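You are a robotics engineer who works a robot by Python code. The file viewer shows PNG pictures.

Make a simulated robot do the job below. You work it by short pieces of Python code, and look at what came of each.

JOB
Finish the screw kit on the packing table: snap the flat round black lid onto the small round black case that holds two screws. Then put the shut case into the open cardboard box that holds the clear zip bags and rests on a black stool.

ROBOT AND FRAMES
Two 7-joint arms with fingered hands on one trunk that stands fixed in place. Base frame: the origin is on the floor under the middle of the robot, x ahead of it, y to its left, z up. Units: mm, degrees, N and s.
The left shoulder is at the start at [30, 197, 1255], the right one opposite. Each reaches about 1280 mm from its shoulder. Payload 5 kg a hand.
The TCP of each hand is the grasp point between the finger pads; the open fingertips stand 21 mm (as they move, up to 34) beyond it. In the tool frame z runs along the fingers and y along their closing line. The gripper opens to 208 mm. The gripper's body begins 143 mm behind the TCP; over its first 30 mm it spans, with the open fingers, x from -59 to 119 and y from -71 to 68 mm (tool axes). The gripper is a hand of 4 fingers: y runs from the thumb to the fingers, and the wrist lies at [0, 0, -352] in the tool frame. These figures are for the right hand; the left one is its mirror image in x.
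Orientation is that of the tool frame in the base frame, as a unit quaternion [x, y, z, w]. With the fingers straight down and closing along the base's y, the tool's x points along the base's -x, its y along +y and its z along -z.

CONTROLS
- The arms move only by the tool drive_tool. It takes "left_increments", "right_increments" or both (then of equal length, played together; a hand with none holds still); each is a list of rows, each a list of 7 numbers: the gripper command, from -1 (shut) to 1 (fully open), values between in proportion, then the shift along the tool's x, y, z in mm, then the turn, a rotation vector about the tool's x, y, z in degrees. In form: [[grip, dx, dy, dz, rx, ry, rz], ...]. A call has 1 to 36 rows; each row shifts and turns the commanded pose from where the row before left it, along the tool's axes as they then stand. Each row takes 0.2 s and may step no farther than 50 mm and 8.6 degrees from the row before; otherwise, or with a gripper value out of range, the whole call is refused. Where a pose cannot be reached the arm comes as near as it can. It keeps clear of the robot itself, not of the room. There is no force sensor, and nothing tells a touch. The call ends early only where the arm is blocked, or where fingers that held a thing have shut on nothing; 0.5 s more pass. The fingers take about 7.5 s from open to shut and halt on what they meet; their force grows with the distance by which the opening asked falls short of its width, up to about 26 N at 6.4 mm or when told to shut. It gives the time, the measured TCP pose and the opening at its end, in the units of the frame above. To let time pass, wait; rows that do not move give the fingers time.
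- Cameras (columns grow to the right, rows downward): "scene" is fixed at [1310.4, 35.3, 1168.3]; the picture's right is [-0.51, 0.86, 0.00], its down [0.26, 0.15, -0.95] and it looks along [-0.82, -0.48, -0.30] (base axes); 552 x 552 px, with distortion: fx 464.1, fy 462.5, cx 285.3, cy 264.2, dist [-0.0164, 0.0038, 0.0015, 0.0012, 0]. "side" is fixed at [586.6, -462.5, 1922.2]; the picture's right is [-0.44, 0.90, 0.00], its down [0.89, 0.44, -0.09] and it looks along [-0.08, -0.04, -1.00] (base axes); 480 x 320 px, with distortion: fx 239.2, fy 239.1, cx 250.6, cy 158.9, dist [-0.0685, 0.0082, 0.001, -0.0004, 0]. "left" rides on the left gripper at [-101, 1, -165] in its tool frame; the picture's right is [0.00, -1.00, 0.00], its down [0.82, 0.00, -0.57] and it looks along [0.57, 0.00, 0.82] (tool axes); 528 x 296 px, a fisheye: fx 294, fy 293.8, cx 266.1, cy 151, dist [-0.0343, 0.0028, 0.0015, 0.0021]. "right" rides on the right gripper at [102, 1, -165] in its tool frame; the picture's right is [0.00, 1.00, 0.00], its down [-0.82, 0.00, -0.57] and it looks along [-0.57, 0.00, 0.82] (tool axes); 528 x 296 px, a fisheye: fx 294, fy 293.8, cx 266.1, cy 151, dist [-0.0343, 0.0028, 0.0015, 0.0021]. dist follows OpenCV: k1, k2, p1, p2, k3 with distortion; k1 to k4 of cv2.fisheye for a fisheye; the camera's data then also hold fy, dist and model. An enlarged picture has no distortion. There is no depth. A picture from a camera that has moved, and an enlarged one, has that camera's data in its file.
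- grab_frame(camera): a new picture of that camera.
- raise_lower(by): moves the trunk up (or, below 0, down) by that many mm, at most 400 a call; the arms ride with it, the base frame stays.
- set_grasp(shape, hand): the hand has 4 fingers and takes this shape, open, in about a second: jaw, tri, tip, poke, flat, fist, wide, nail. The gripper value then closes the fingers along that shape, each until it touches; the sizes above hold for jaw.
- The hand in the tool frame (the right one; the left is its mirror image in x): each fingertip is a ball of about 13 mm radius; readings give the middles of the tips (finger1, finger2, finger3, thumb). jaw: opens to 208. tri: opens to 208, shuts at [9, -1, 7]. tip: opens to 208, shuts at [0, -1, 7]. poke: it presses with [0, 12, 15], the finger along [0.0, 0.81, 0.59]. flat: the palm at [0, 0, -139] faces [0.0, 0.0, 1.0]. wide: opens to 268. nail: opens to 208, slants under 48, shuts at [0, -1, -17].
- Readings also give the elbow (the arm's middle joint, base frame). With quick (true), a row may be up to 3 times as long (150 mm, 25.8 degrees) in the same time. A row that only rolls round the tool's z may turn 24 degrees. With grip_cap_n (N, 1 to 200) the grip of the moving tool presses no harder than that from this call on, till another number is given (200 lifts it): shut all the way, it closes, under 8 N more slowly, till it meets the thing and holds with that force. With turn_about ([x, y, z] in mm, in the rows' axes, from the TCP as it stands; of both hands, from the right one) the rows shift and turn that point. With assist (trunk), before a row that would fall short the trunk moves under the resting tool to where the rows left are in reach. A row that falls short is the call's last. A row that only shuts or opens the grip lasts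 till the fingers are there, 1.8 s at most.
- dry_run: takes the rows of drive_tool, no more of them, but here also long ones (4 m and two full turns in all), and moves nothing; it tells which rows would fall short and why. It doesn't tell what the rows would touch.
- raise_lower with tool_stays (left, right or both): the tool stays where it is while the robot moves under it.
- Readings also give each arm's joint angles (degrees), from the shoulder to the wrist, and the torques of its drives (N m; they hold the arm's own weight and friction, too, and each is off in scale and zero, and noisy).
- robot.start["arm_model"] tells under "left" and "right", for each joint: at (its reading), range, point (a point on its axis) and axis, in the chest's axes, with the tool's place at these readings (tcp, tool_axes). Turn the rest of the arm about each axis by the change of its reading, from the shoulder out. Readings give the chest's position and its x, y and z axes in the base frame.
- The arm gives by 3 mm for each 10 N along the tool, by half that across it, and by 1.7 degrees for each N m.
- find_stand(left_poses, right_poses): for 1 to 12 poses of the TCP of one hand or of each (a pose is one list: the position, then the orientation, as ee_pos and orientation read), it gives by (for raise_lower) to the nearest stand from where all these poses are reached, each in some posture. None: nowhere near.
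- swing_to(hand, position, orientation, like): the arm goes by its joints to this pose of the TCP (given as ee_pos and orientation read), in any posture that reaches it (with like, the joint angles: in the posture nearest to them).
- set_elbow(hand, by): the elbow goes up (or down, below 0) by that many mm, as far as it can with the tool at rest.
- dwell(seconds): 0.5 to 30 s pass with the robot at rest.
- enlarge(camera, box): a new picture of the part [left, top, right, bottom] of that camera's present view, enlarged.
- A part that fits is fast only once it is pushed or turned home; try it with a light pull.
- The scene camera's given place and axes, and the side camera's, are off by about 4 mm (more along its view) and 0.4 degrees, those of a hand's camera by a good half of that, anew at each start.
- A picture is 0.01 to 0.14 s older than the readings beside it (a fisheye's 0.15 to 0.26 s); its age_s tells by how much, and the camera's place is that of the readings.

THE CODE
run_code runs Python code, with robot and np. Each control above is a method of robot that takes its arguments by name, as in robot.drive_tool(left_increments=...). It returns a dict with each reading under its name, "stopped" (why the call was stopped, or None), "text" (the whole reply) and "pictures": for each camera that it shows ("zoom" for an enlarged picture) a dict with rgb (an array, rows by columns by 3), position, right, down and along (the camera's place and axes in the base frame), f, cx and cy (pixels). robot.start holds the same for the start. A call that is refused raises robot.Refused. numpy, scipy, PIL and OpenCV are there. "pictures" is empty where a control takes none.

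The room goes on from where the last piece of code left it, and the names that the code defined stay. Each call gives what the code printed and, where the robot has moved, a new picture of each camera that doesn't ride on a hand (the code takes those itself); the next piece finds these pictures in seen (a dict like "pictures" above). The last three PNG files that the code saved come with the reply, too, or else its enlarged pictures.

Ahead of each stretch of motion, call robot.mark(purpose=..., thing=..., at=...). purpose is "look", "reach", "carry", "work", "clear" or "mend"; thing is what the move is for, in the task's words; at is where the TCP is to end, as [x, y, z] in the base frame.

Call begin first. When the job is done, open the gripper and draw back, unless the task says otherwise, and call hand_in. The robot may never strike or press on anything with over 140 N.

Request:
begin()

```text
The code runs in /workdir/runs/start0.
clock: 0.0
left_ee_pos: [752.6, -10.3, 1022.8]
left_orientation: [0.0, 1.0, 0.0, -0.001]
left_width: 207.7
left_shape: jaw
left_fingertips: [[-37.1, 116.6, 7.7], [0.4, 116.6, 8.2], [36.1, 117.0, 7.7], [0.9, -120.3, 6.1]]
left_joint angles: [-24.7, 48.5, -10.8, 80.5, -13.0, 58.1, 114.6]
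left_joint torques: [-14.73, -52.96, 4.78, -19.15, 0.06, 0.2, -0.12]
left_elbow: [384.2, 152.3, 1575.6]
right_ee_pos: [40.9, -610.7, 969.9]
right_orientation: [0.0, 1.0, 0.001, 0.0]
right_width: 207.9
right_shape: jaw
right_fingertips: [[36.7, 116.0, 8.9], [-0.1, 116.0, 9.2], [-36.7, 115.8, 8.4], [0.5, -119.3, 5.5]]
right_joint angles: [15.6, -10.5, -68.0, 137.1, -24.3, 28.7, -155.5]
right_joint torques: [1.17, -5.42, 3.36, -10.89, -0.02, 0.4, 0.01]
right_elbow: [-49.8, -377.1, 1690.9]
trunk travel left (down, up): [-107.0, 383.0]
chest position: [3.2, -2.1, 1252.6]
chest axes: [[1.0, 0.0, -0.0024], [0.0, 1.0, 0.0019], [0.0024, -0.0019, 1.0]]
at 0 s; pictures: scene, side
```

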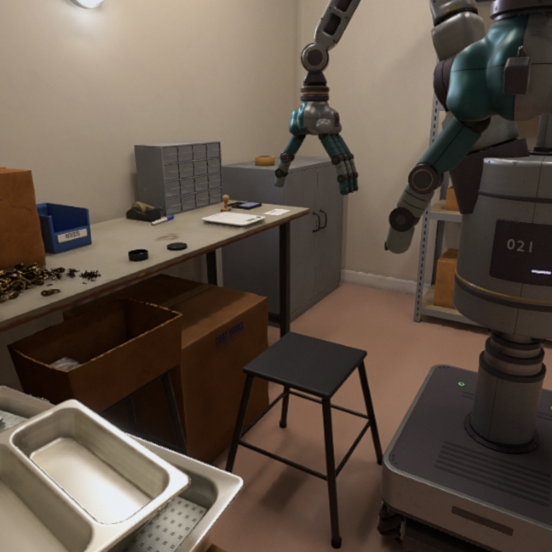

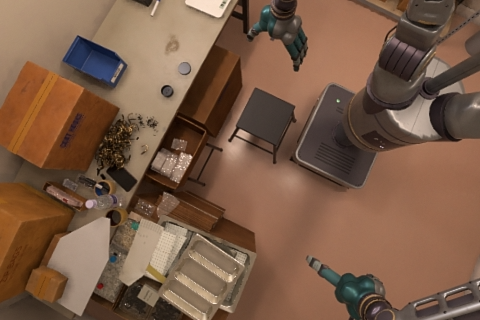

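```python
print(robot.start.keys())
print(robot.start['arm_model'])
for k,v in robot.start['pictures'].items():
    print(k,{a:b for a,b in v.items() if a!='rgb'})
z1=robot.enlarge(camera='scene',box=[115,210,205,300])
z2=robot.enlarge(camera='side',box=[140,50,220,110])
z3=robot.enlarge(camera='side',box=[130,100,250,220])
print(z1['text'])
print({a:b for a,b in z1['pictures']['zoom'].items() if a!='rgb'}, z1['pictures']['zoom']['rgb'].shape)
```

```text
dict_keys(['stopped', 'text', 'clock', 'left_ee_pos', 'left_orientation', 'left_width', 'left_shape', 'left_fingertips', 'left_joint angles', 'left_joint torques', 'left_elbow', 'right_ee_pos', 'right_orientation', 'right_width', 'right_shape', 'right_fingertips', 'right_joint angles', 'right_joint torques', 'right_elbow', 'trunk travel left (down, up)', 'chest position', 'chest axes', 'pictures', 'arm_model'])
{'left': {'at': [-24.71, 48.55, -10.79, 80.46, -13.03, 58.11, 114.64], 'range': [[-129.0, 129.0], [-84.0, 118.0], [-147.0, 147.0], [2.0, 147.0], [-164.0, 164.0], [-115.0, 115.0], [-172.0, 172.0]], 'point': [[27.4, 137.9, -165.7], [27.0, 199.3, 1.4], [124.5, 189.8, 106.3], [380.8, 152.6, 323.0], [514.2, 102.1, 284.6], [746.6, -4.7, 127.2], [746.8, -4.9, 57.2]], 'axis': [[-0.0023, 0.3447, 0.9387], [0.4189, 0.8527, -0.3121], [-0.6791, 0.066, -0.7311], [0.2986, 0.9347, -0.193], [-0.7738, 0.3555, 0.5242], [0.4169, 0.909, -0.001], [-0.0039, 0.0029, 1.0]], 'slides': [False, False, False, False, False, False, False], 'tcp': [748.0, -5.7, -225.0], 'tool_axes': [[-1.0, 0.0, -0.0039], [0.0, 1.0, -0.0029], [0.0039, -0.0029, -1.0]]}, 'right': {'at': [15.59, -10.52, -68.05, 137.09, -24.27, 28.67, -155.49], 'range': [[-129.0, 129.0], [-84.0, 118.0], [-147.0, 147.0], [2.0, 147.0], [-164.0, 164.0], [-115.0, 115.0], [-172.0, 172.0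]], 'point': [[27.4, -133.8, -165.2], [27.0, -194.5, 2.2], [1.4, -236.0, 137.1], [-53.7, -374.1, 440.3], [-27.0, -474.8, 335.5], [33.7, -606.6, 72.7], [34.0, -606.8, 2.7]], 'axis': [[0.0023, 0.3411, -0.94], [0.2679, 0.9054, 0.3292], [-0.1781, -0.2893, 0.9405], [0.9784, 0.0504, 0.2008], [0.2023, -0.439, -0.8754], [0.91, 0.4147, 0.0023], [0.0038, -0.0028, -1.0]], 'slides': [False, False, False, False, False, False, False], 'tcp': [35.1, -607.6, -279.5], 'tool_axes': [[-1.0, 0.0001, -0.0038], [0.0001, 1.0, -0.0028], [0.0038, -0.0028, -1.0]]}}
scene {'position': array([1310.4,   35.3, 1168.3]), 'right': array([-0.508 ,  0.8614,  0.    ]), 'down': array([ 0.2619,  0.1544, -0.9527]), 'along': array([-0.8206, -0.4839, -0.304 ]), 'f': 464.1, 'cx': 285.3, 'cy': 264.2, 'fy': 462.5, 'dist': array([-0.0164,  0.0038,  0.0015,  0.0012,  0.    ]), 'model': 'radial', 'age_s': 0.016}
right {'position': array([ -61.8, -610. , 1133.1]), 'right': array([6.2e-03, 1.0e+00, 9.0e-04]), 'down': array([ 0.821 , -0.0056,  0.5709]), 'along': array([ 0.5709, -0.0029, -0.821 ]), 'f': 294.0, 'cx': 266.1, 'cy': 151.0, 'fy': 293.8, 'dist': array([-0.0343,  0.0028,  0.0015,  0.0021]), 'model': 'fisheye', 'age_s': 0.214}
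left {'position': array([ 853.2,   -8.1, 1187.4]), 'right': array([ 5.7e-03, -1.0e+00, -7.0e-04]), 'down': array([-0.8198, -0.0051,  0.5726]), 'along': array([-0.5725, -0.0028, -0.8198]), 'f': 294.0, 'cx': 266.1, 'cy': 151.0, 'fy': 293.8, 'dist': array([-0.0343,  0.0028,  0.0015,  0.0021]), 'model': 'fisheye', 'age_s': 0.217}
side {'position': array([ 586.6, -462.5, 1922.2]), 'right': array([-0.4405,  0.8978,  0.    ]), 'down': array([ 0.8941,  0.4387, -0.0896]), 'along': array([-0.0804, -0.0395, -0.996 ]), 'f': 239.2, 'cx': 250.6, 'cy': 158.9, 'fy': 239.1, 'dist': array([-0.0685,  0.0082,  0.001 , -0.0004,  0.    ]), 'model': 'radial', 'age_s': 0.023}
6.09 times; it has an f, cx and cy of its own
{'position': array([1310.4,   35.3, 1168.3]), 'right': array([-0.508 ,  0.8614,  0.    ]), 'down': array([ 0.2619,  0.1544, -0.9527]), 'along': array([-0.8206, -0.4839, -0.304 ]), 'f': 2825.5, 'cx': 1041.1, 'cy': 333.0, 'age_s': 0.016} (552, 552, 3)
at 0 s; pictures: 002_zoom.png, 003_zoom.png, 004_zoom.png
```

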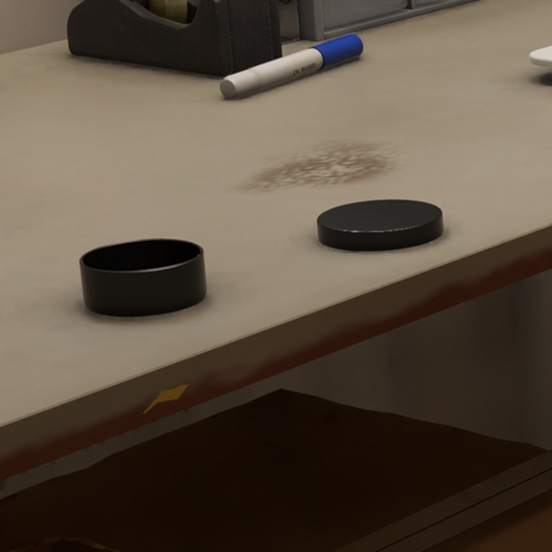

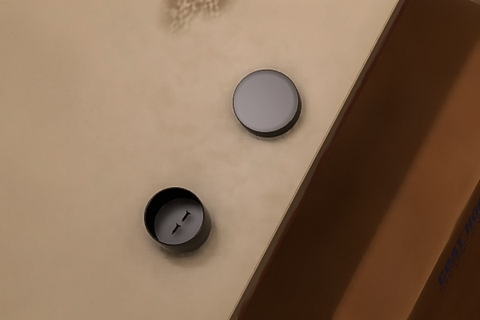

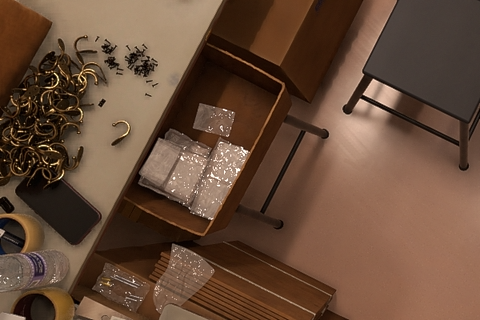

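```python
import cv2
from PIL import Image
from scipy.spatial.transform import Rotation as R
def ray(p,u,v):
    f=p['f']; fy=p.get('fy',f)
    K=np.array([[f,0,p['cx']],[0,fy,p['cy']],[0,0,1.]])
    pt=np.array([[[u,v]]],float)
    if p.get('model')=='fisheye':
        x,y=cv2.fisheye.undistortPoints(pt,K,np.array(p['dist'],float)[:4]).ravel()
    elif p.get('dist') is not None:
        x,y=cv2.undistortPoints(pt,K,np.array(p['dist'],float)).ravel()
    else:
        x=(u-p['cx'])/f; y=(v-p['cy'])/fy
    d=np.array(p['right'])*x+np.array(p['down'])*y+np.array(p['along'])
    return np.array(p['position'],float), d/np.linalg.norm(d)
def proj(p,P):
    P=np.atleast_2d(np.array(P,float))
    M=np.array([p['right'],p['down'],p['along']])
    c=(P-p['position'])@M.T
    f=p['f']; fy=p.get('fy',f)
    K=np.array([[f,0,p['cx']],[0,fy,p['cy']],[0,0,1.]])
    if p.get('model')=='fisheye':
        uv,_=cv2.fisheye.projectPoints(c.reshape(-1,1,3),np.zeros(3),np.zeros(3),K,np.array(p['dist'],float)[:4])
    else:
        d=p.get('dist'); d=np.zeros(5) if d is None else np.array(d,float)
        uv,_=cv2.projectPoints(c.reshape(-1,1,3),np.zeros(3),np.zeros(3),K,d)
    return uv.reshape(-1,2)
def tri(*rays):
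    A=np.zeros((3,3));b=np.zeros(3)
    for o,d in rays:
        M=np.eye(3)-np.outer(d,d);A+=M;b+=M@o
    P=np.linalg.solve(A,b)
    return P,[float(np.linalg.norm(np.cross(P-o,d))) for o,d in rays]
def onz(p,u,v,z):
    o,d=ray(p,u,v); return o+d*(z-o[2])/d[2]
Z1=z1['pictures']['zoom'];Z2=z2['pictures']['zoom'];Z3=z3['pictures']['zoom']
print('lid top',tri(ray(Z1,380,215),ray(Z2,265.5,100)))
print('case top',tri(ray(Z1,141.5,255),ray(Z2,174,216)))
print('case bot',tri(ray(Z1,145,300),ray(Z2,180,222)))
for n in ['left','right']:
    Image.fromarray(robot.start['pictures'][n]['rgb']).resize((1056,592),Image.LANCZOS).save(n+'.png')
```

```text
lid top (array([  223.11037841, -1018.90833345,   765.30543027]), [0.9978810103136958, 0.9978810103140023])
case top (array([  370.41240731, -1039.15702228,   776.48580259]), [0.9931041139566763, 0.9931041139568277])
case bot (array([  368.3060922 , -1042.92464032,   751.91227125]), [0.5840250485145094, 0.5840250485144861])
at 0 s; pictures: left.png, right.png
```

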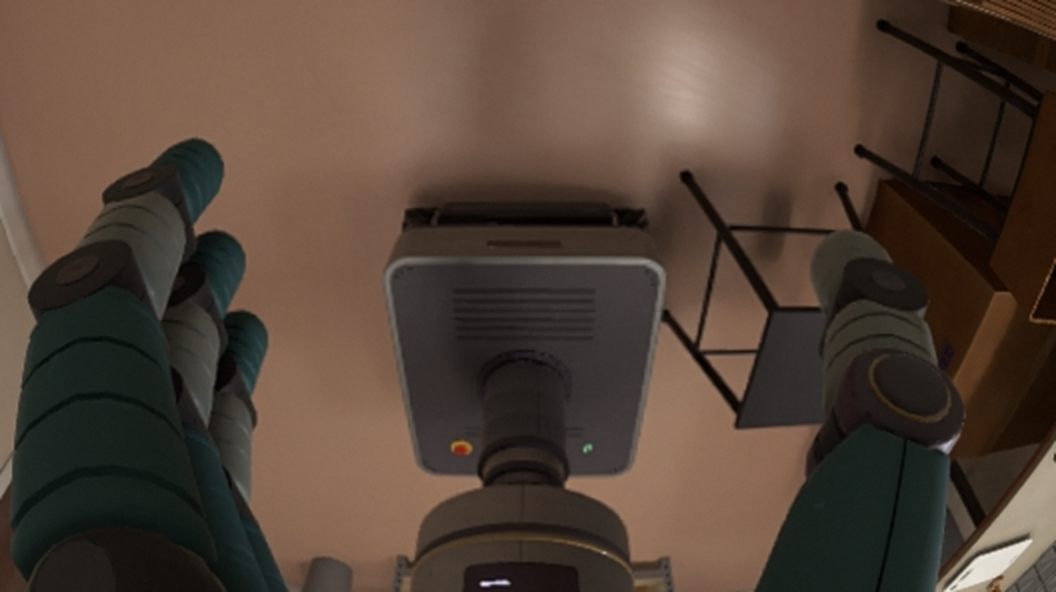

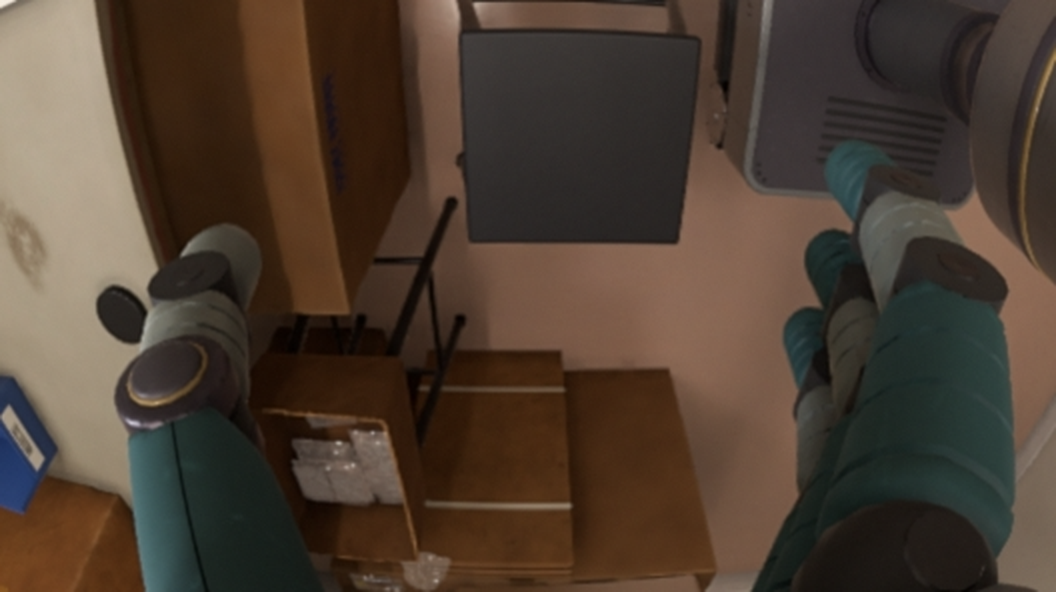

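```python
from scipy.optimize import least_squares
from scipy.spatial import ConvexHull
def crop(img,box,s,name,gamma=1.0):
    a=(255*(img[box[1]:box[3],box[0]:box[2]]/255.)**gamma).astype(np.uint8)
    Image.fromarray(a).resize((a.shape[1]*s,a.shape[0]*s),Image.BICUBIC).save(name)
crop(Z1['rgb'],(60,180,460,340),3,'a.png',0.6)
crop(Z2['rgb'],(120,50,330,270),4,'b.png',0.7)
z4=robot.enlarge(camera='scene',box=[0,270,200,470]);Z4=z4['pictures']['zoom']
crop(Z4['rgb'],(0,0,552,552),2,'c.png',0.5)
```

```text
at 0 s; pictures: a.png, b.png, c.png
```

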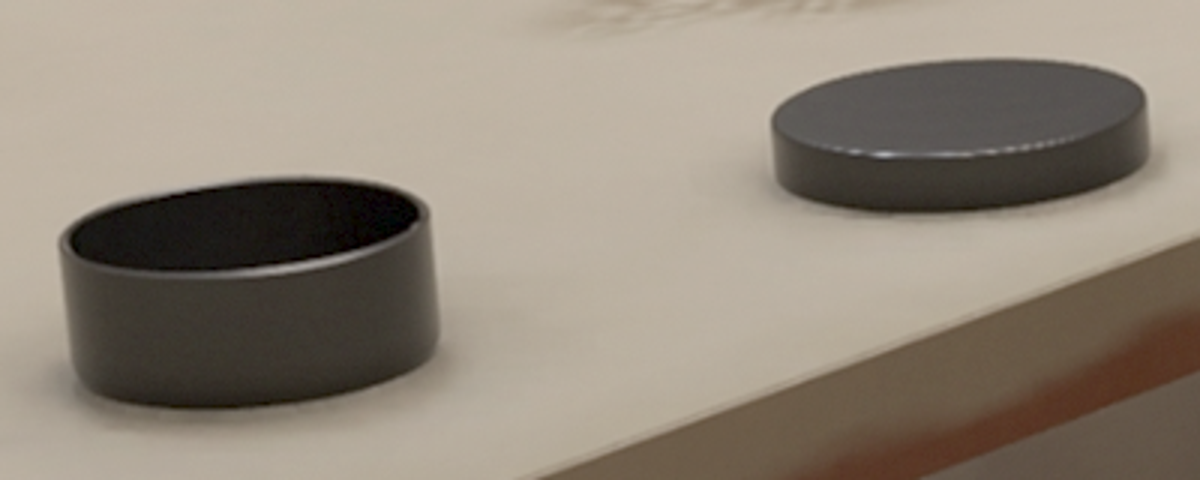

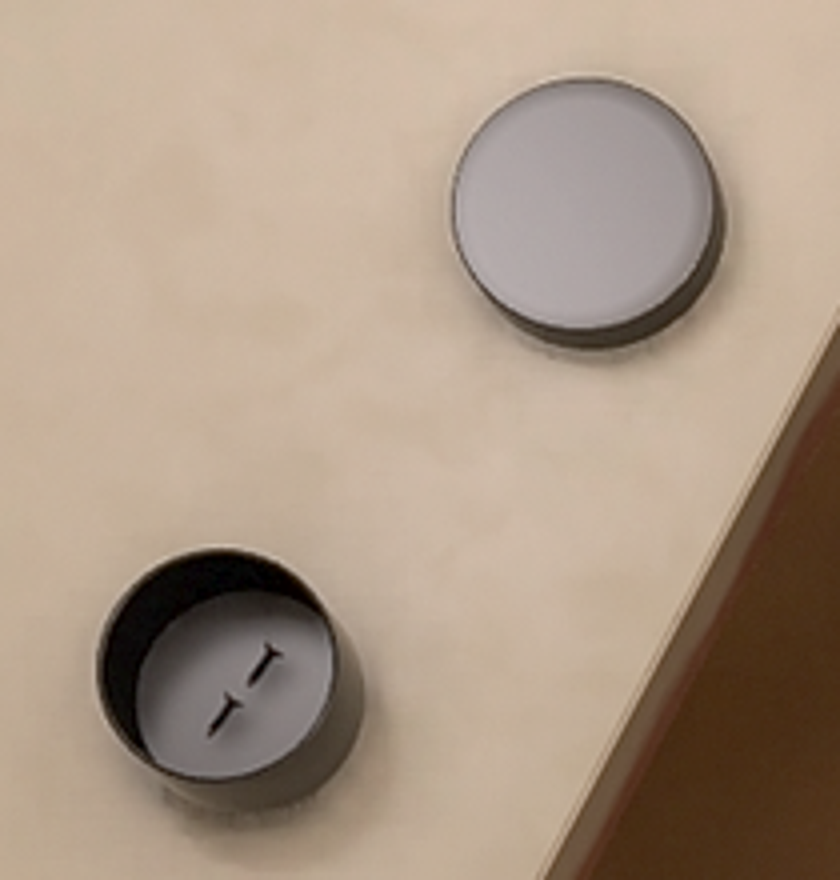

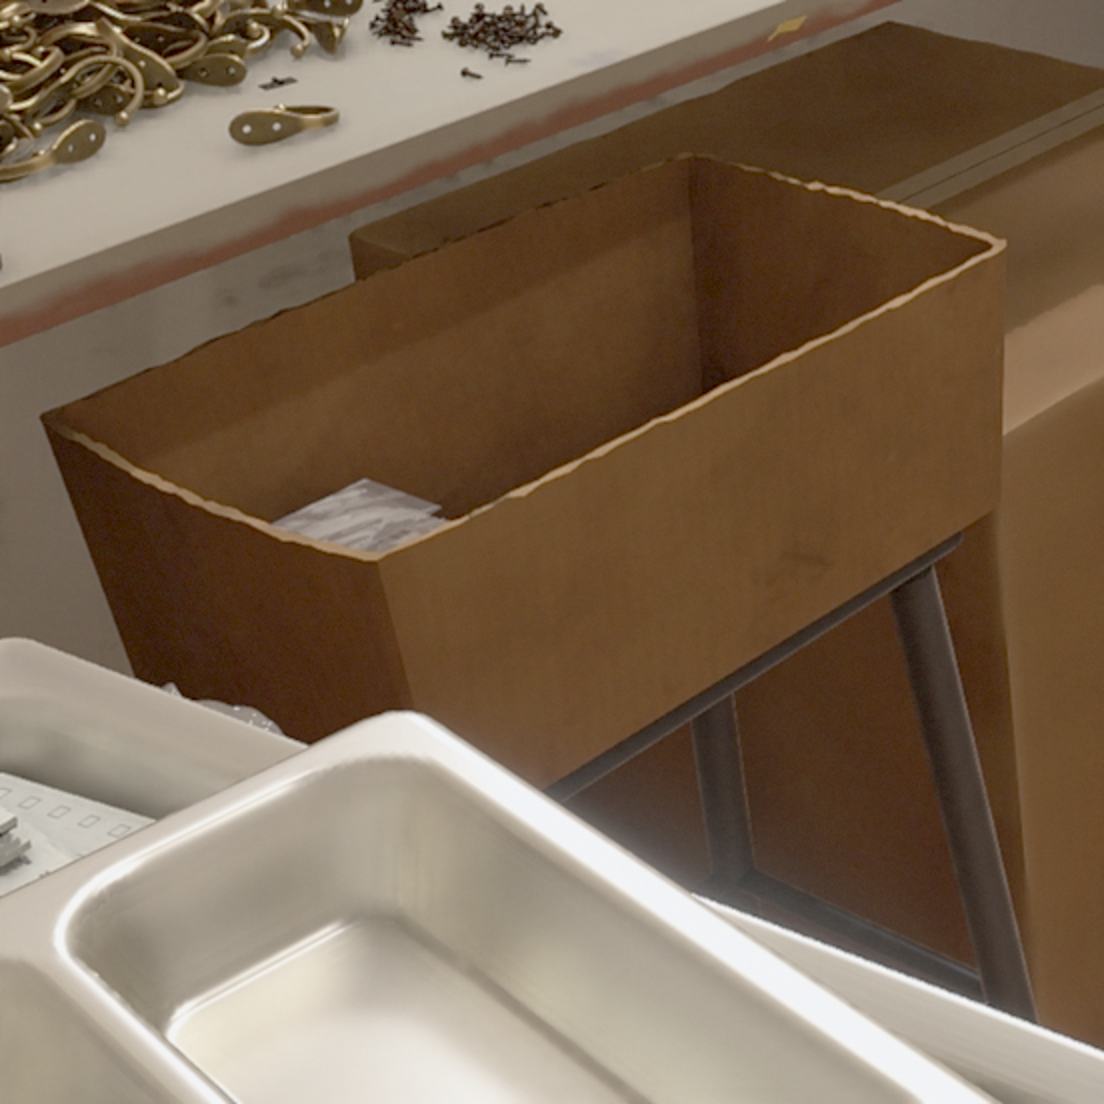

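```python
from scipy.ndimage import map_coordinates, gaussian_filter
def circ(c,r,z,n=180):
    t=np.linspace(0,2*np.pi,n,endpoint=False)
    return np.c_[c[0]+r*np.cos(t),c[1]+r*np.sin(t),np.full(n,z)]
def sil(p,x,y,r,z0,z1):
    uv=proj(p,np.r_[circ((x,y),r,z0),circ((x,y),r,z1)])
    h=ConvexHull(uv); return uv[h.vertices],h.equations
def edgepts(p,x,y,r,z0,z1,w=5,n=120,minc=15):
    g=p['rgb'].astype(float).mean(2)
    poly,eq=sil(p,x,y,r,z0,z1)
    P=np.r_[poly,poly[:1]];L=np.r_[0,np.cumsum(np.linalg.norm(np.diff(P,axis=0),axis=1))]
    s=np.linspace(0,L[-1],n,endpoint=False)
    Q=np.c_[np.interp(s,L,P[:,0]),np.interp(s,L,P[:,1])]
    out=[]
    for q in Q:
        i=np.argmax(eq[:,:2]@q+eq[:,2]);nn=eq[i,:2]
        t=np.arange(-w,w+.01,.1)
        v=map_coordinates(g,[q[1]+t*nn[1],q[0]+t*nn[0]],order=3,mode='nearest')
        dv=gaussian_filter(np.gradient(v,t),4)
        j=np.argmax(dv)
        if dv[j]>minc and 0<j<len(t)-1: out.append(q+t[j]*nn)
    return np.array(out)
def sd(p,pts,x,y,r,z0,z1):
    _,eq=sil(p,x,y,r,z0,z1)
    return (pts@eq[:,:2].T+eq[:,2]).max(1)
par=np.array([223,-1019,33,765,370,-1039,31,776,751.])
for it in range(3):
    E=[(p,k,edgepts(p,*(par[[0,1,2,8,3]] if k==0 else par[[4,5,6,8,7]]),w=6 if it==0 else 4,minc=10)) for p in (Z1,Z2) for k in (0,1)]
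    def res(q):
        o=[]
        for p,k,pts in E:
            off=np.array([q[9],0]) if p is Z1 else 0
            o.append(sd(p,pts+off,*(q[[0,1,2,8,3]] if k==0 else q[[4,5,6,8,7]])))
        return np.r_[np.concatenate(o),q[9]*0.1]
    s=least_squares(res,np.r_[par,0],loss='soft_l1',f_scale=0.5);par=s.x[:9]
    print(s.x.round(1),np.std(s.fun),[len(e[2]) for e in E])
# box
print('c1',tri(ray(Z4,1005/2,243/2),ray(Z3,285,84)))
print('c2',tri(ray(Z4,378/2,558/2),ray(Z3,203,236)))
```

```text
[  222.8 -1018.3    32.7   765.5   369.9 -1039.     29.3   776.5   753.3
     3.5] 1.008433243295342 [97, 63, 120, 116]
[  222.8 -1018.3    32.7   765.5   370.1 -1038.6    29.4   776.7   754.2
     3.3] 0.5983242983266456 [99, 103, 120, 107]
[  222.8 -1018.3    32.7   765.5   370.1 -1038.5    29.4   776.7   754.3
     3.4] 0.6561176459370694 [108, 101, 120, 109]
c1 (array([ 454.24807699, -795.13680019,  655.56449722]), [0.7169918292450245, 0.7169918292449039])
c2 (array([ 802.40624479, -800.62903211,  654.71827349]), [1.3681327793359408, 1.3681327793357907])
at 0 s; pictures: none, as the robot has not moved
```

```python
print('far corners',onz(Z4,690/2,154/2,655),onz(Z4,42/2,415/2,655))
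print('table edge',onz(Z2,398,0,753),onz(Z2,231,319,753),onz(Z3,224,0,753),onz(Z3,75,280,753))
print('table edge scene',onz(Z1,0,425,753),onz(Z1,551,213,753),onz(Z4,0,143,753),onz(Z4,390,0,753))
for z in (500,480,470,460,450): print(z,proj(Z4,[454,-795,z])*2, proj(Z3,[[454,-795,z],[454,-1020,z],[802,-1020,z],[802,-800,z]]).round().tolist())
z5=robot.enlarge(camera='side',box=[135,110,220,200]);Z5=z5['pictures']['zoom']
print(Z5['rgb'].shape)
crop(Z5['rgb'],(0,0,480,320),3,'a.png',0.6)
z6=robot.enlarge(camera='right',box=[110,165,240,295]);Z6=z6['pictures']['zoom']
print(Z6['rgb'].shape)
crop(Z6['rgb'],(0,0,528,296),2,'b.png',0.6)
z7=robot.enlarge(camera='right',box=[35,135,90,180]);Z7=z7['pictures']['zoom']
crop(Z7['rgb'],(0,0,528,296),2,'c.png',0.6)
print({a:b for a,b in Z7.items() if a!='rgb'})
```

```text
far corners [  450.99820972 -1026.56315985   655.        ] [  801.36279641 -1028.06865743   655.        ]
table edge [  66.1273165  -952.33490415  753.        ] [ 433.23271483 -950.37117687  753.        ] [ 369.64344964 -949.18156118  753.        ] [ 962.35645799 -950.09340296  753.        ]
table edge scene [ 535.76812259 -951.77554561  753.        ] [ 138.57829003 -973.04996499  753.        ] [ 846.38505349 -945.70325925  753.        ] [ 442.22962563 -953.98262733  753.        ]
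500 [[1027.34677932  519.64582207]] [[297.0, 98.0], [211.0, 56.0], [140.0, 190.0], [226.0, 233.0]]
480 [[1029.853465    553.76983535]] [[299.0, 100.0], [214.0, 58.0], [143.0, 191.0], [228.0, 233.0]]
470 [[1031.09812751  570.71367501]] [[299.0, 100.0], [215.0, 59.0], [145.0, 191.0], [229.0, 233.0]]
460 [[1032.33705646  587.57946246]] [[300.0, 101.0], [216.0, 60.0], [147.0, 191.0], [230.0, 233.0]]
450 [[1033.57029136  604.36773579]] [[301.0, 102.0], [217.0, 61.0], [149.0, 191.0], [232.0, 233.0]]
(320, 480, 3)
(528, 528, 3)
{'position': array([ -61.8, -610. , 1133.1]), 'right': array([6.2e-03, 1.0e+00, 9.0e-04]), 'down': array([ 0.821 , -0.0056,  0.5709]), 'along': array([ 0.5709, -0.0029, -0.821 ]), 'f': 1527.1, 'cx': 1587.2, 'cy': 219.0, 'age_s': 0.214}
at 0 s; pictures: a.png, b.png, c.png
```

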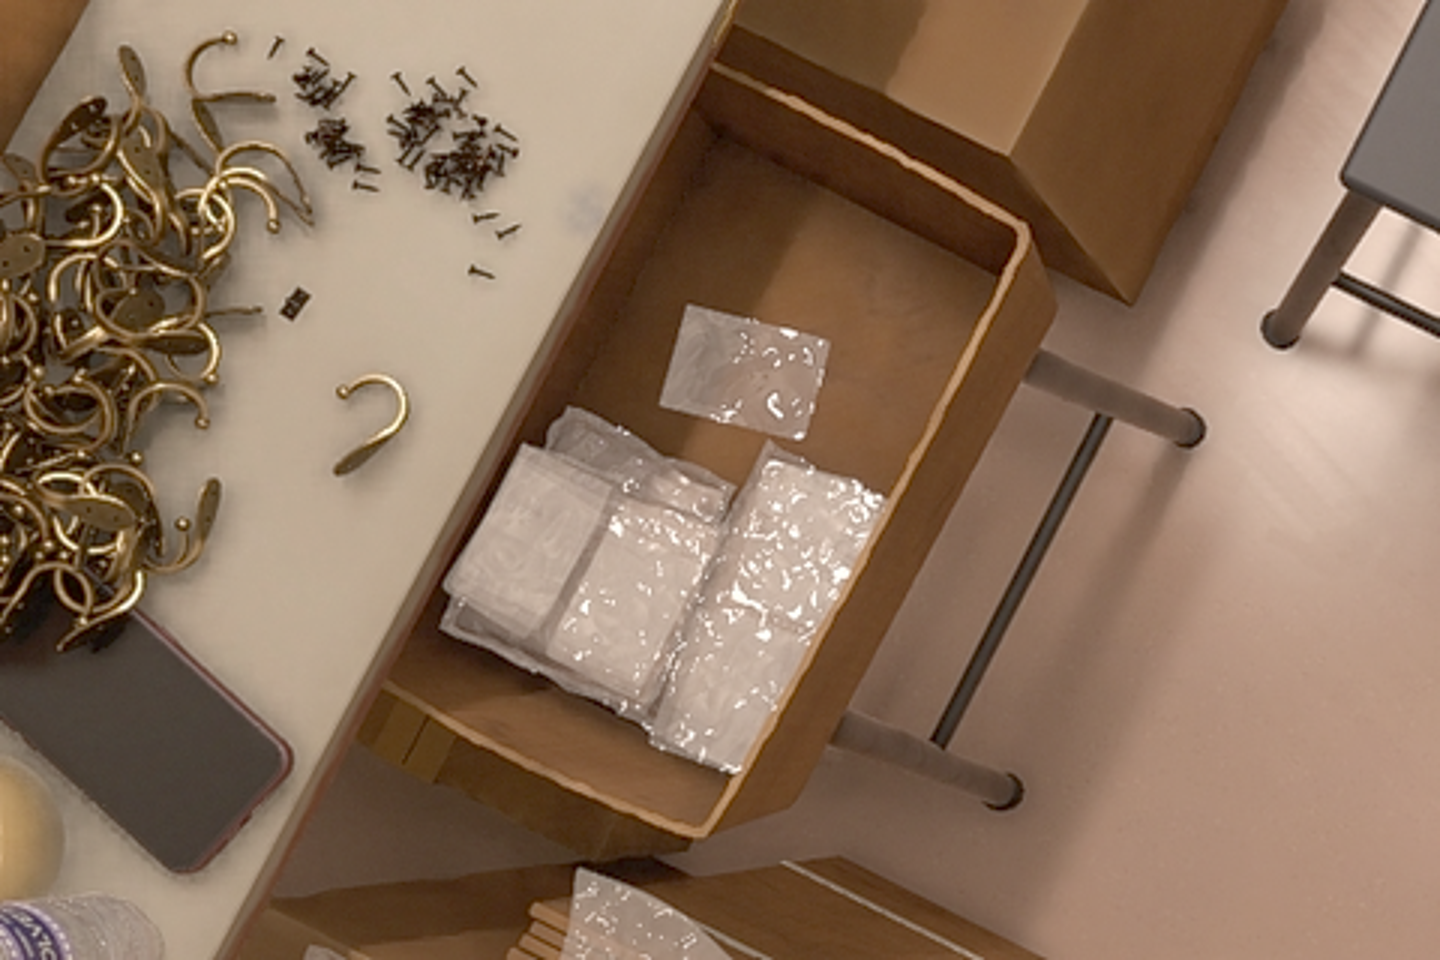

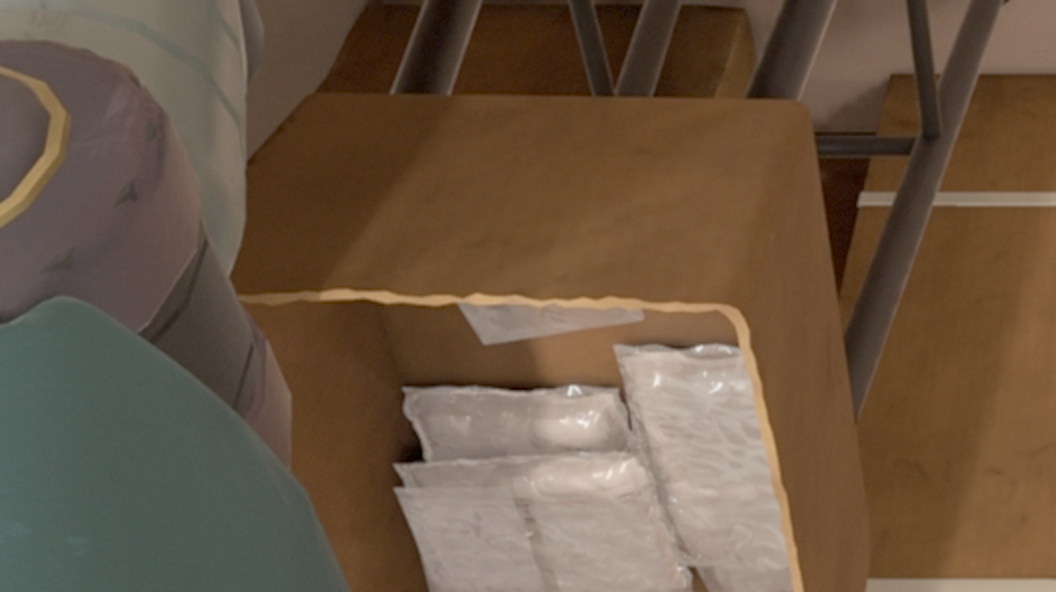

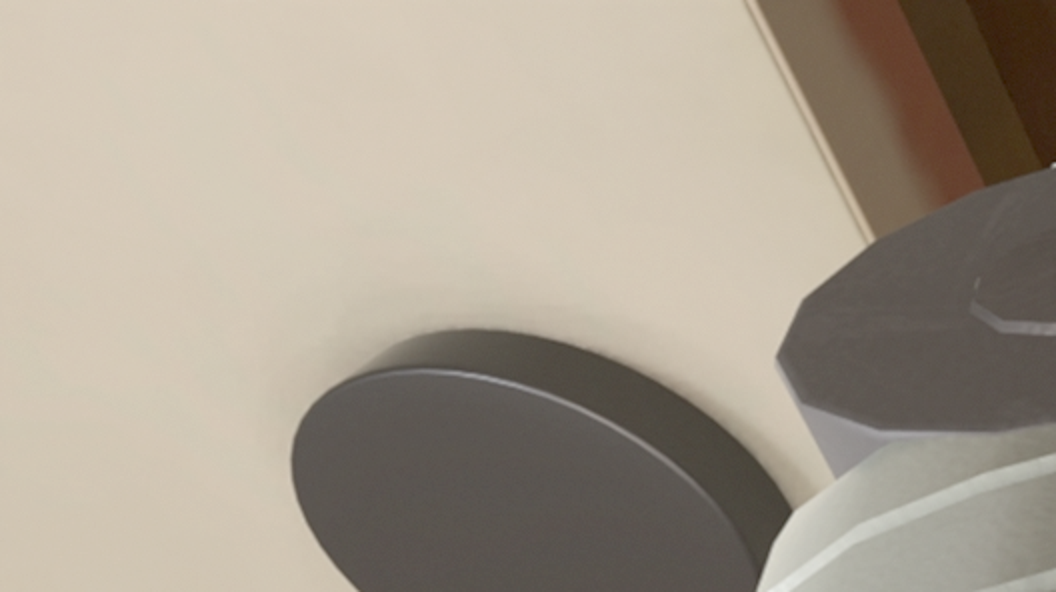

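```python
Rt=R.from_matrix(np.array([[0,1,0],[1,0,0],[0,0,-1.]]).T)
qt=Rt.as_quat().tolist();print(qt)
poses=[[223,-1018,860]+qt,[223,-1018,786]+qt,[370,-1039,835]+qt,[370,-1039,785]+qt,[540,-875,835]+qt,[540,-875,555]+qt]
print(robot.find_stand(right_poses=poses)['text'])
def gw(w): return float(np.clip(2*w/208-1,-1,1))
def rows_from(p0,R0,Ps,Rs,gs):
    out=[];p=np.array(p0,float);Rc=R0
    for P,Rn,g in zip(Ps,Rs,gs):
        d=Rc.inv().apply(np.array(P)-p); rv=(Rc.inv()*Rn).as_rotvec(degrees=True)
        out.append([float(g)]+d.tolist()+rv.tolist());p=np.array(P,float);Rc=Rn
    return out
p0=np.array(robot.start['right_ee_pos']);R0=R.from_quat(robot.start['right_orientation'])
rows=rows_from(p0,R0,[p[:3] for p in poses],[Rt]*6,[0]*6)
d=robot.dry_run(right_increments=rows);print(d['text'])
print('floor corner', tri(ray(Z5,487/2*0+661/3,403/3),ray(Z6,485/2,343/2)), tri(ray(Z5,805/3,440/3),ray(Z6,644/2,318/2)))
print('bag corner', tri(ray(Z5,769/3,440/3),ray(Z6,614/2,344/2)), tri(ray(Z5,567/3,405/3),ray(Z6,402/2,388/2)))
print('box corner', tri(ray(Z5,1028/3,224/3),ray(Z6,740/2,307/2)),tri(ray(Z5,1057/3,303/3),ray(Z6,805/2,102/2)))
print(onz(Z5,718/3,137/3,505),onz(Z5,1000/3,275/3,505),onz(Z5,688/3,305/3,506),onz(Z5,830/3,340/3,506))
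```

```text
[0.7071067811865475, 0.7071067811865475, 0.0, 0.0]
by: None
every row is in reach
right fingertips at the last pose, as now bent (base frame): [[654.0, -838.0, 548.0], [654.0, -875.0, 548.0], [654.0, -912.0, 548.0], [419.0, -875.0, 551.0]]
floor corner (array([ 620.80456775, -974.59012875,  511.02638013]), [0.19599605498841585, 0.19599605498863312]) (array([ 603.40708712, -892.18006531,  511.2287813 ]), [0.683320737088455, 0.6833207370887702])
bag corner (array([ 612.3510143 , -907.01281437,  519.76388132]), [0.08938666849411914, 0.08938666849431215]) (array([  645.05850375, -1019.1916147 ,   518.09157867]), [0.2076137265268861, 0.20761372652660343])
box corner (array([ 451.82668932, -795.93182175,  648.12948752]), [2.434261792285215, 2.4342617922852403]) (array([ 470.23418064, -798.51669898,  507.58574731]), [1.183145580780843, 1.1831455807811062])
[  469.74135089 -1019.72036357   505.        ] [ 469.84705326 -837.07158142  505.        ] [ 564.06017788 -989.1753669   506.        ] [ 546.22294846 -906.86493385  506.        ]
at 0 s; pictures: scene, side
```

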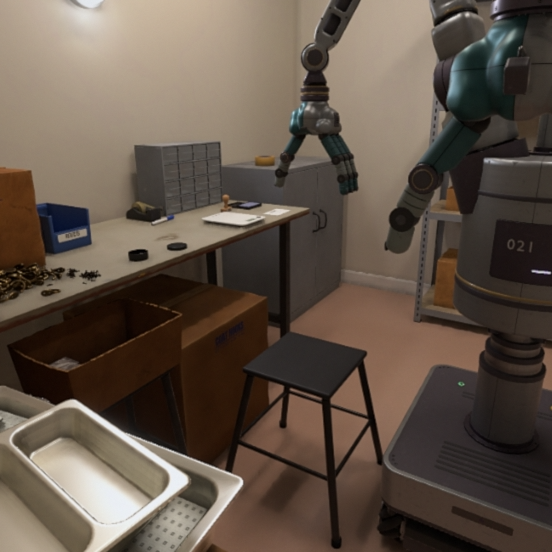

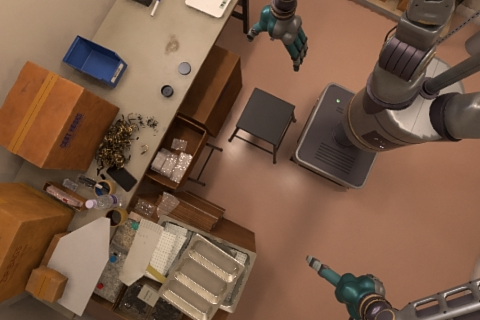

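```python
for p in poses: print(p[:3],robot.find_stand(right_poses=[p])['text'])
for P in ([370,-1039,835],[375,-1049,835],[380,-1059,835],[385,-1069,835],[370,-1039,775],[375,-1049,775],[380,-1059,775],[540,-875,545],[550,-880,540],[560,-890,540]):
    rows=rows_from(p0,R0,[[223,-1018,860],P],[Rt]*2,[0]*2)
    print(P,robot.dry_run(right_increments=rows)['text'].split('right fingertips')[0])
am=robot.start['arm_model']['right']
def fk(q):
    T=np.eye(4)
    for a,pt,ax,qq in zip(am['at'],am['point'],am['axis'],q):
        ax=np.array(ax)/np.linalg.norm(ax);Rm=R.from_rotvec(ax*np.radians(qq-a)).as_matrix()
        M=np.eye(4);M[:3,:3]=Rm;M[:3,3]=pt-Rm@pt;T=T@M
    return T[:3,:3]@am['tcp']+T[:3,3], T[:3,:3]@np.array(am['tool_axes']).T
P=np.array(am['point']);print(np.linalg.norm(P[3]-P[1]),np.linalg.norm(P[5]-P[3]))
```

```text
[223, -1018, 860] by: 0.0
[223, -1018, 786] by: -100.0
[370, -1039, 835] by: None
[370, -1039, 785] by: None
[540, -875, 835] by: 0.0
[540, -875, 555] by: None
[370, -1039, 835] every row is in reach

[375, -1049, 835] every row is in reach

[380, -1059, 835] right hand would fall short: row 2 (row 2: the arm is stretched; short by 9.0 mm and 0.0 degrees; no clear posture reaches the last pose from here; it does with the tool turned by [-11.0, -11.0, 0.0] degrees about the base axes; with assist the robot looks for a place from which the rows are in reach)

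[385, -1069, 835] right hand would fall short: row 2 (row 2: the arm is stretched; short by 25.0 mm and 0.0 degrees; no clear posture reaches the last pose from here; it does with the tool turned by [-15.0, 0.0, 0.0] degrees about the base axes; with assist the robot looks for a place from which the rows are in reach)

[370, -1039, 775] every row is in reach

[375, -1049, 775] every row is in reach

[380, -1059, 775] right hand would fall short: row 2 (row 2: the arm is stretched; short by 20.0 mm and 0.0 degrees; no clear posture reaches the last pose from here; it does with the tool turned by [-11.0, -11.0, 0.0] degrees about the base axes; with assist the robot looks for a place from which the rows are in reach)

[540, -875, 545] every row is in reach

[550, -880, 540] right hand would fall short: row 2 (row 2: the arm is stretched; short by 9.0 mm and 0.0 degrees; the last pose is in reach with the trunk moved by -50.0 mm; with assist the robot looks for a place from which the rows are in reach)

[560, -890, 540] right hand would fall short: row 2 (row 2: the arm is stretched; short by 39.0 mm and 0.0 degrees; the last pose is in reach with the trunk moved by -50.0 mm; with assist the robot looks for a place from which the rows are in reach)

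480.31266899801847 443.6493773240305
at 0 s; pictures: scene, side
```

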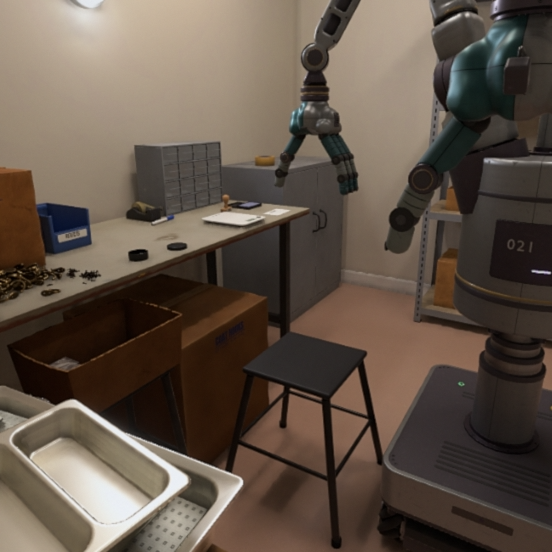

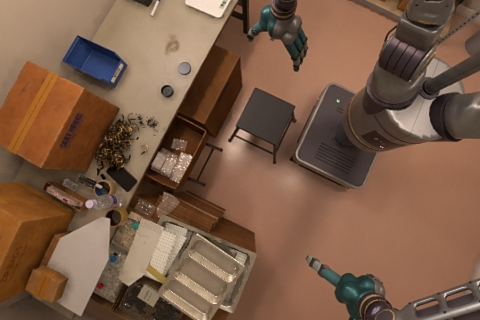

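```python
def show(r):
    print('stopped',r['stopped'],'t',r['clock'])
    for k in ('right_ee_pos','right_orientation','right_width','right_fingertips','right_joint angles','right_joint torques','right_elbow','chest position'): print(k,np.array(r[k]).tolist())
    Rm=R.from_quat(r['right_orientation']);print('tips base',(Rm.apply(np.array(r['right_fingertips']))+r['right_ee_pos']).round(1).tolist())
    print('rot err (base)',(Rm*Rt.inv()).as_rotvec(degrees=True).round(2))
def ease(n):
    t=np.arange(1,n+1)/n; return t*t*(3-2*t)
robot.mark(purpose='reach',thing='flat round black lid',at=[223,-1018,830])
r=robot.raise_lower(by=-100);show(r)
pc=np.array(r['right_ee_pos']);Rc=R.from_quat(r['right_orientation'])
tgt=np.array([223,-1018,830.]);n=21;s=ease(n)
rv=(Rc.inv()*Rt).as_rotvec()
Ps=[pc+(tgt-pc)*np.array([a,a,a**2]) for a in s];Rs=[Rc*R.from_rotvec(rv*a) for a in s]
rows=rows_from(pc,Rc,Ps,Rs,[gw(92)]*n)
d=robot.dry_run(right_increments=rows);print(d['text'])
if 'every row is in reach' in d['text']:
    r=robot.drive_tool(right_increments=rows);show(r);pc=tgt;Rc=Rt
    print(r['pictures'].keys())
    g=robot.grab_frame(camera='right');H1=g['pictures']['right'];r1=r
    crop(H1['rgb'],(0,0,528,296),2,'a.png')
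```

```text
stopped None t 1.8
right_ee_pos [39.5, -610.9, 869.8]
right_orientation [0.0, 1.0, 0.001, 0.0]
right_width 207.9
right_fingertips [[36.7, 116.0, 8.9], [-0.1, 116.0, 9.2], [-36.7, 115.8, 8.4], [0.5, -119.3, 5.5]]
right_joint angles [15.3, -10.6, -68.2, 137.0, -24.5, 28.8, -155.2]
right_joint torques [1.62, -5.14, 3.63, -10.39, -0.06, 0.34, 0.04]
right_elbow [-47.8, -378.6, 1594.4]
chest position [2.9, -1.6, 1153.5]
tips base [[2.8, -494.9, 861.1], [39.6, -494.9, 860.8], [76.2, -495.1, 861.6], [39.0, -730.2, 864.1]]
rot err (base) [ 0.09 -0.09 90.  ]
every row is in reach
right fingertips at the last pose, as now bent (base frame): [[338.0, -980.0, 823.0], [338.0, -1017.0, 823.0], [338.0, -1054.0, 823.0], [103.0, -1017.0, 826.0]]
stopped None t 7.3
right_ee_pos [222.7, -1017.5, 832.6]
right_orientation [0.706, 0.708, -0.002, 0.001]
right_width 91.2
right_fingertips [[37.4, 57.5, 8.2], [0.2, 57.9, 8.4], [-36.9, 58.2, 7.9], [0.3, -60.7, 6.3]]
right_joint angles [49.7, 49.3, -57.5, 60.5, 42.5, 67.9, -97.8]
right_joint torques [-5.55, -61.84, -13.1, -14.33, -0.09, 0.11, 0.07]
right_elbow [247.2, -590.2, 1323.2]
chest position [3.5, -3.8, 1152.7]
tips base [[280.1, -980.0, 824.2], [280.6, -1017.2, 824.1], [281.0, -1054.3, 824.8], [162.0, -1017.4, 826.4]]
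rot err (base) [-0.24  0.08  0.16]
dict_keys([])
at 7 s; pictures: scene, side, a.png
```

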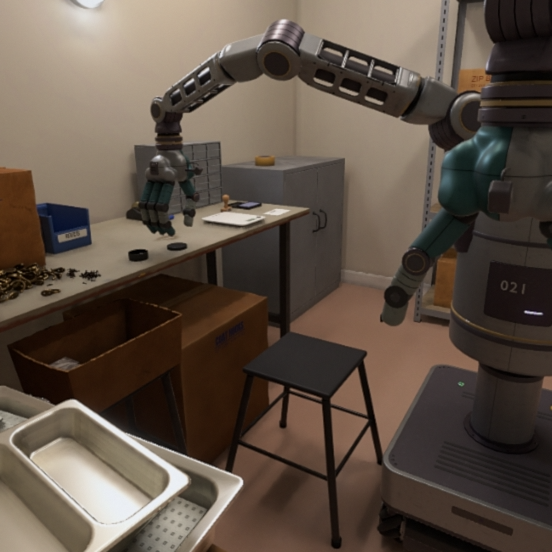

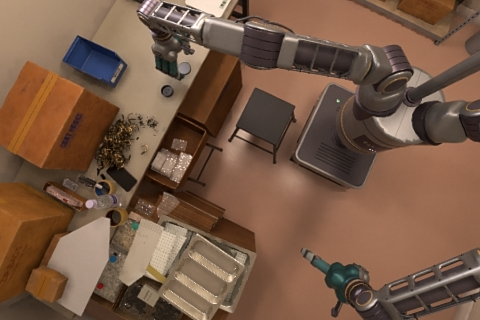

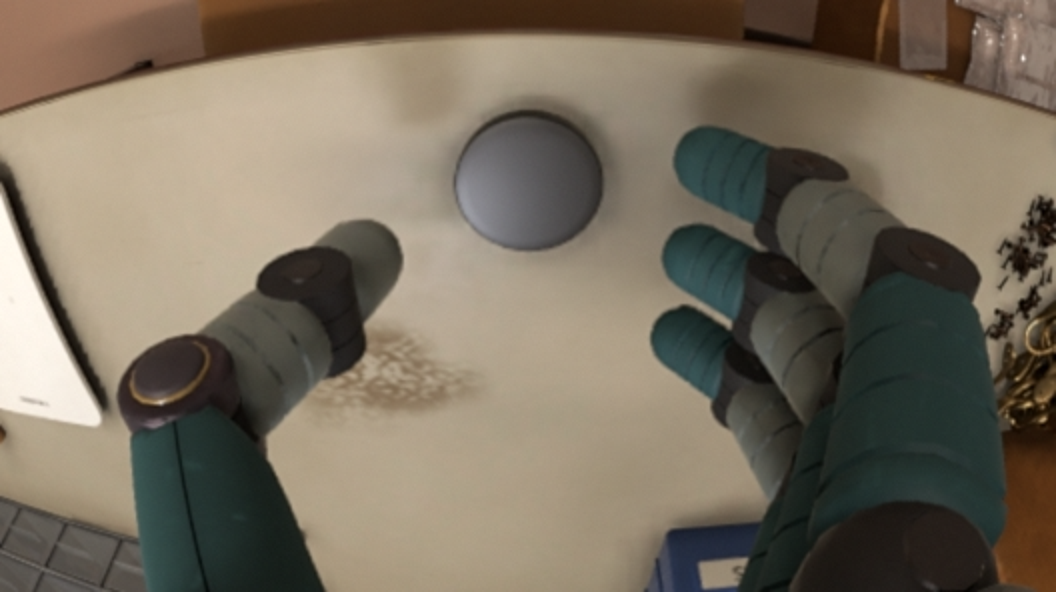

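```python
def tips(r): return R.from_quat(r['right_orientation']).apply(np.array(r['right_fingertips']))+r['right_ee_pos']
def overlay(p,curves,name,s=2,gamma=0.6,box=None):
    img=p['rgb'];box=box or (0,0,img.shape[1],img.shape[0])
    a=(255*(img[box[1]:box[3],box[0]:box[2]]/255.)**gamma).astype(np.uint8)
    a=cv2.resize(a,None,fx=s,fy=s,interpolation=cv2.INTER_CUBIC)
    for c,col in curves:
        uv=(proj(p,c)-box[:2]+.5)*s-.5
        for q in uv[::2]: cv2.circle(a,(int(round(q[0])),int(round(q[1]))),1,col,-1)
    Image.fromarray(a).save(name)
def ball(p,c,rad,n=80):
    d=c-p['position'];L=np.linalg.norm(d);d/=L
    a=np.cross(d,[0.1,0.2,1]);a/=np.linalg.norm(a);b=np.cross(d,a);t=np.linspace(0,2*np.pi,n)[:,None]
    return c+rad*L/np.sqrt(L*L-rad*rad)*(a*np.cos(t)+b*np.sin(t))
HZ1=robot.enlarge(camera='right',box=[160,40,370,200])['pictures']['zoom']
SZ1=robot.enlarge(camera='scene',box=[120,185,210,275])['pictures']['zoom']
TZ1=robot.enlarge(camera='side',box=[135,40,225,100])['pictures']['zoom']
for p,nm in ((HZ1,'a.png'),(SZ1,'b.png'),(TZ1,'c.png')):
    cs=[(ball(p,t,rr),(255,0,0)) for t,rr in zip(tips(r1),(13,13,13,15))]+[(circ((222.8,-1018.3),32.5,765.5),(0,255,0)),(circ((222.8,-1018.3),32.5,753),(255,255,0))]
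    overlay(p,cs,nm)
```

```text
at 7 s; pictures: a.png, b.png, c.png
```

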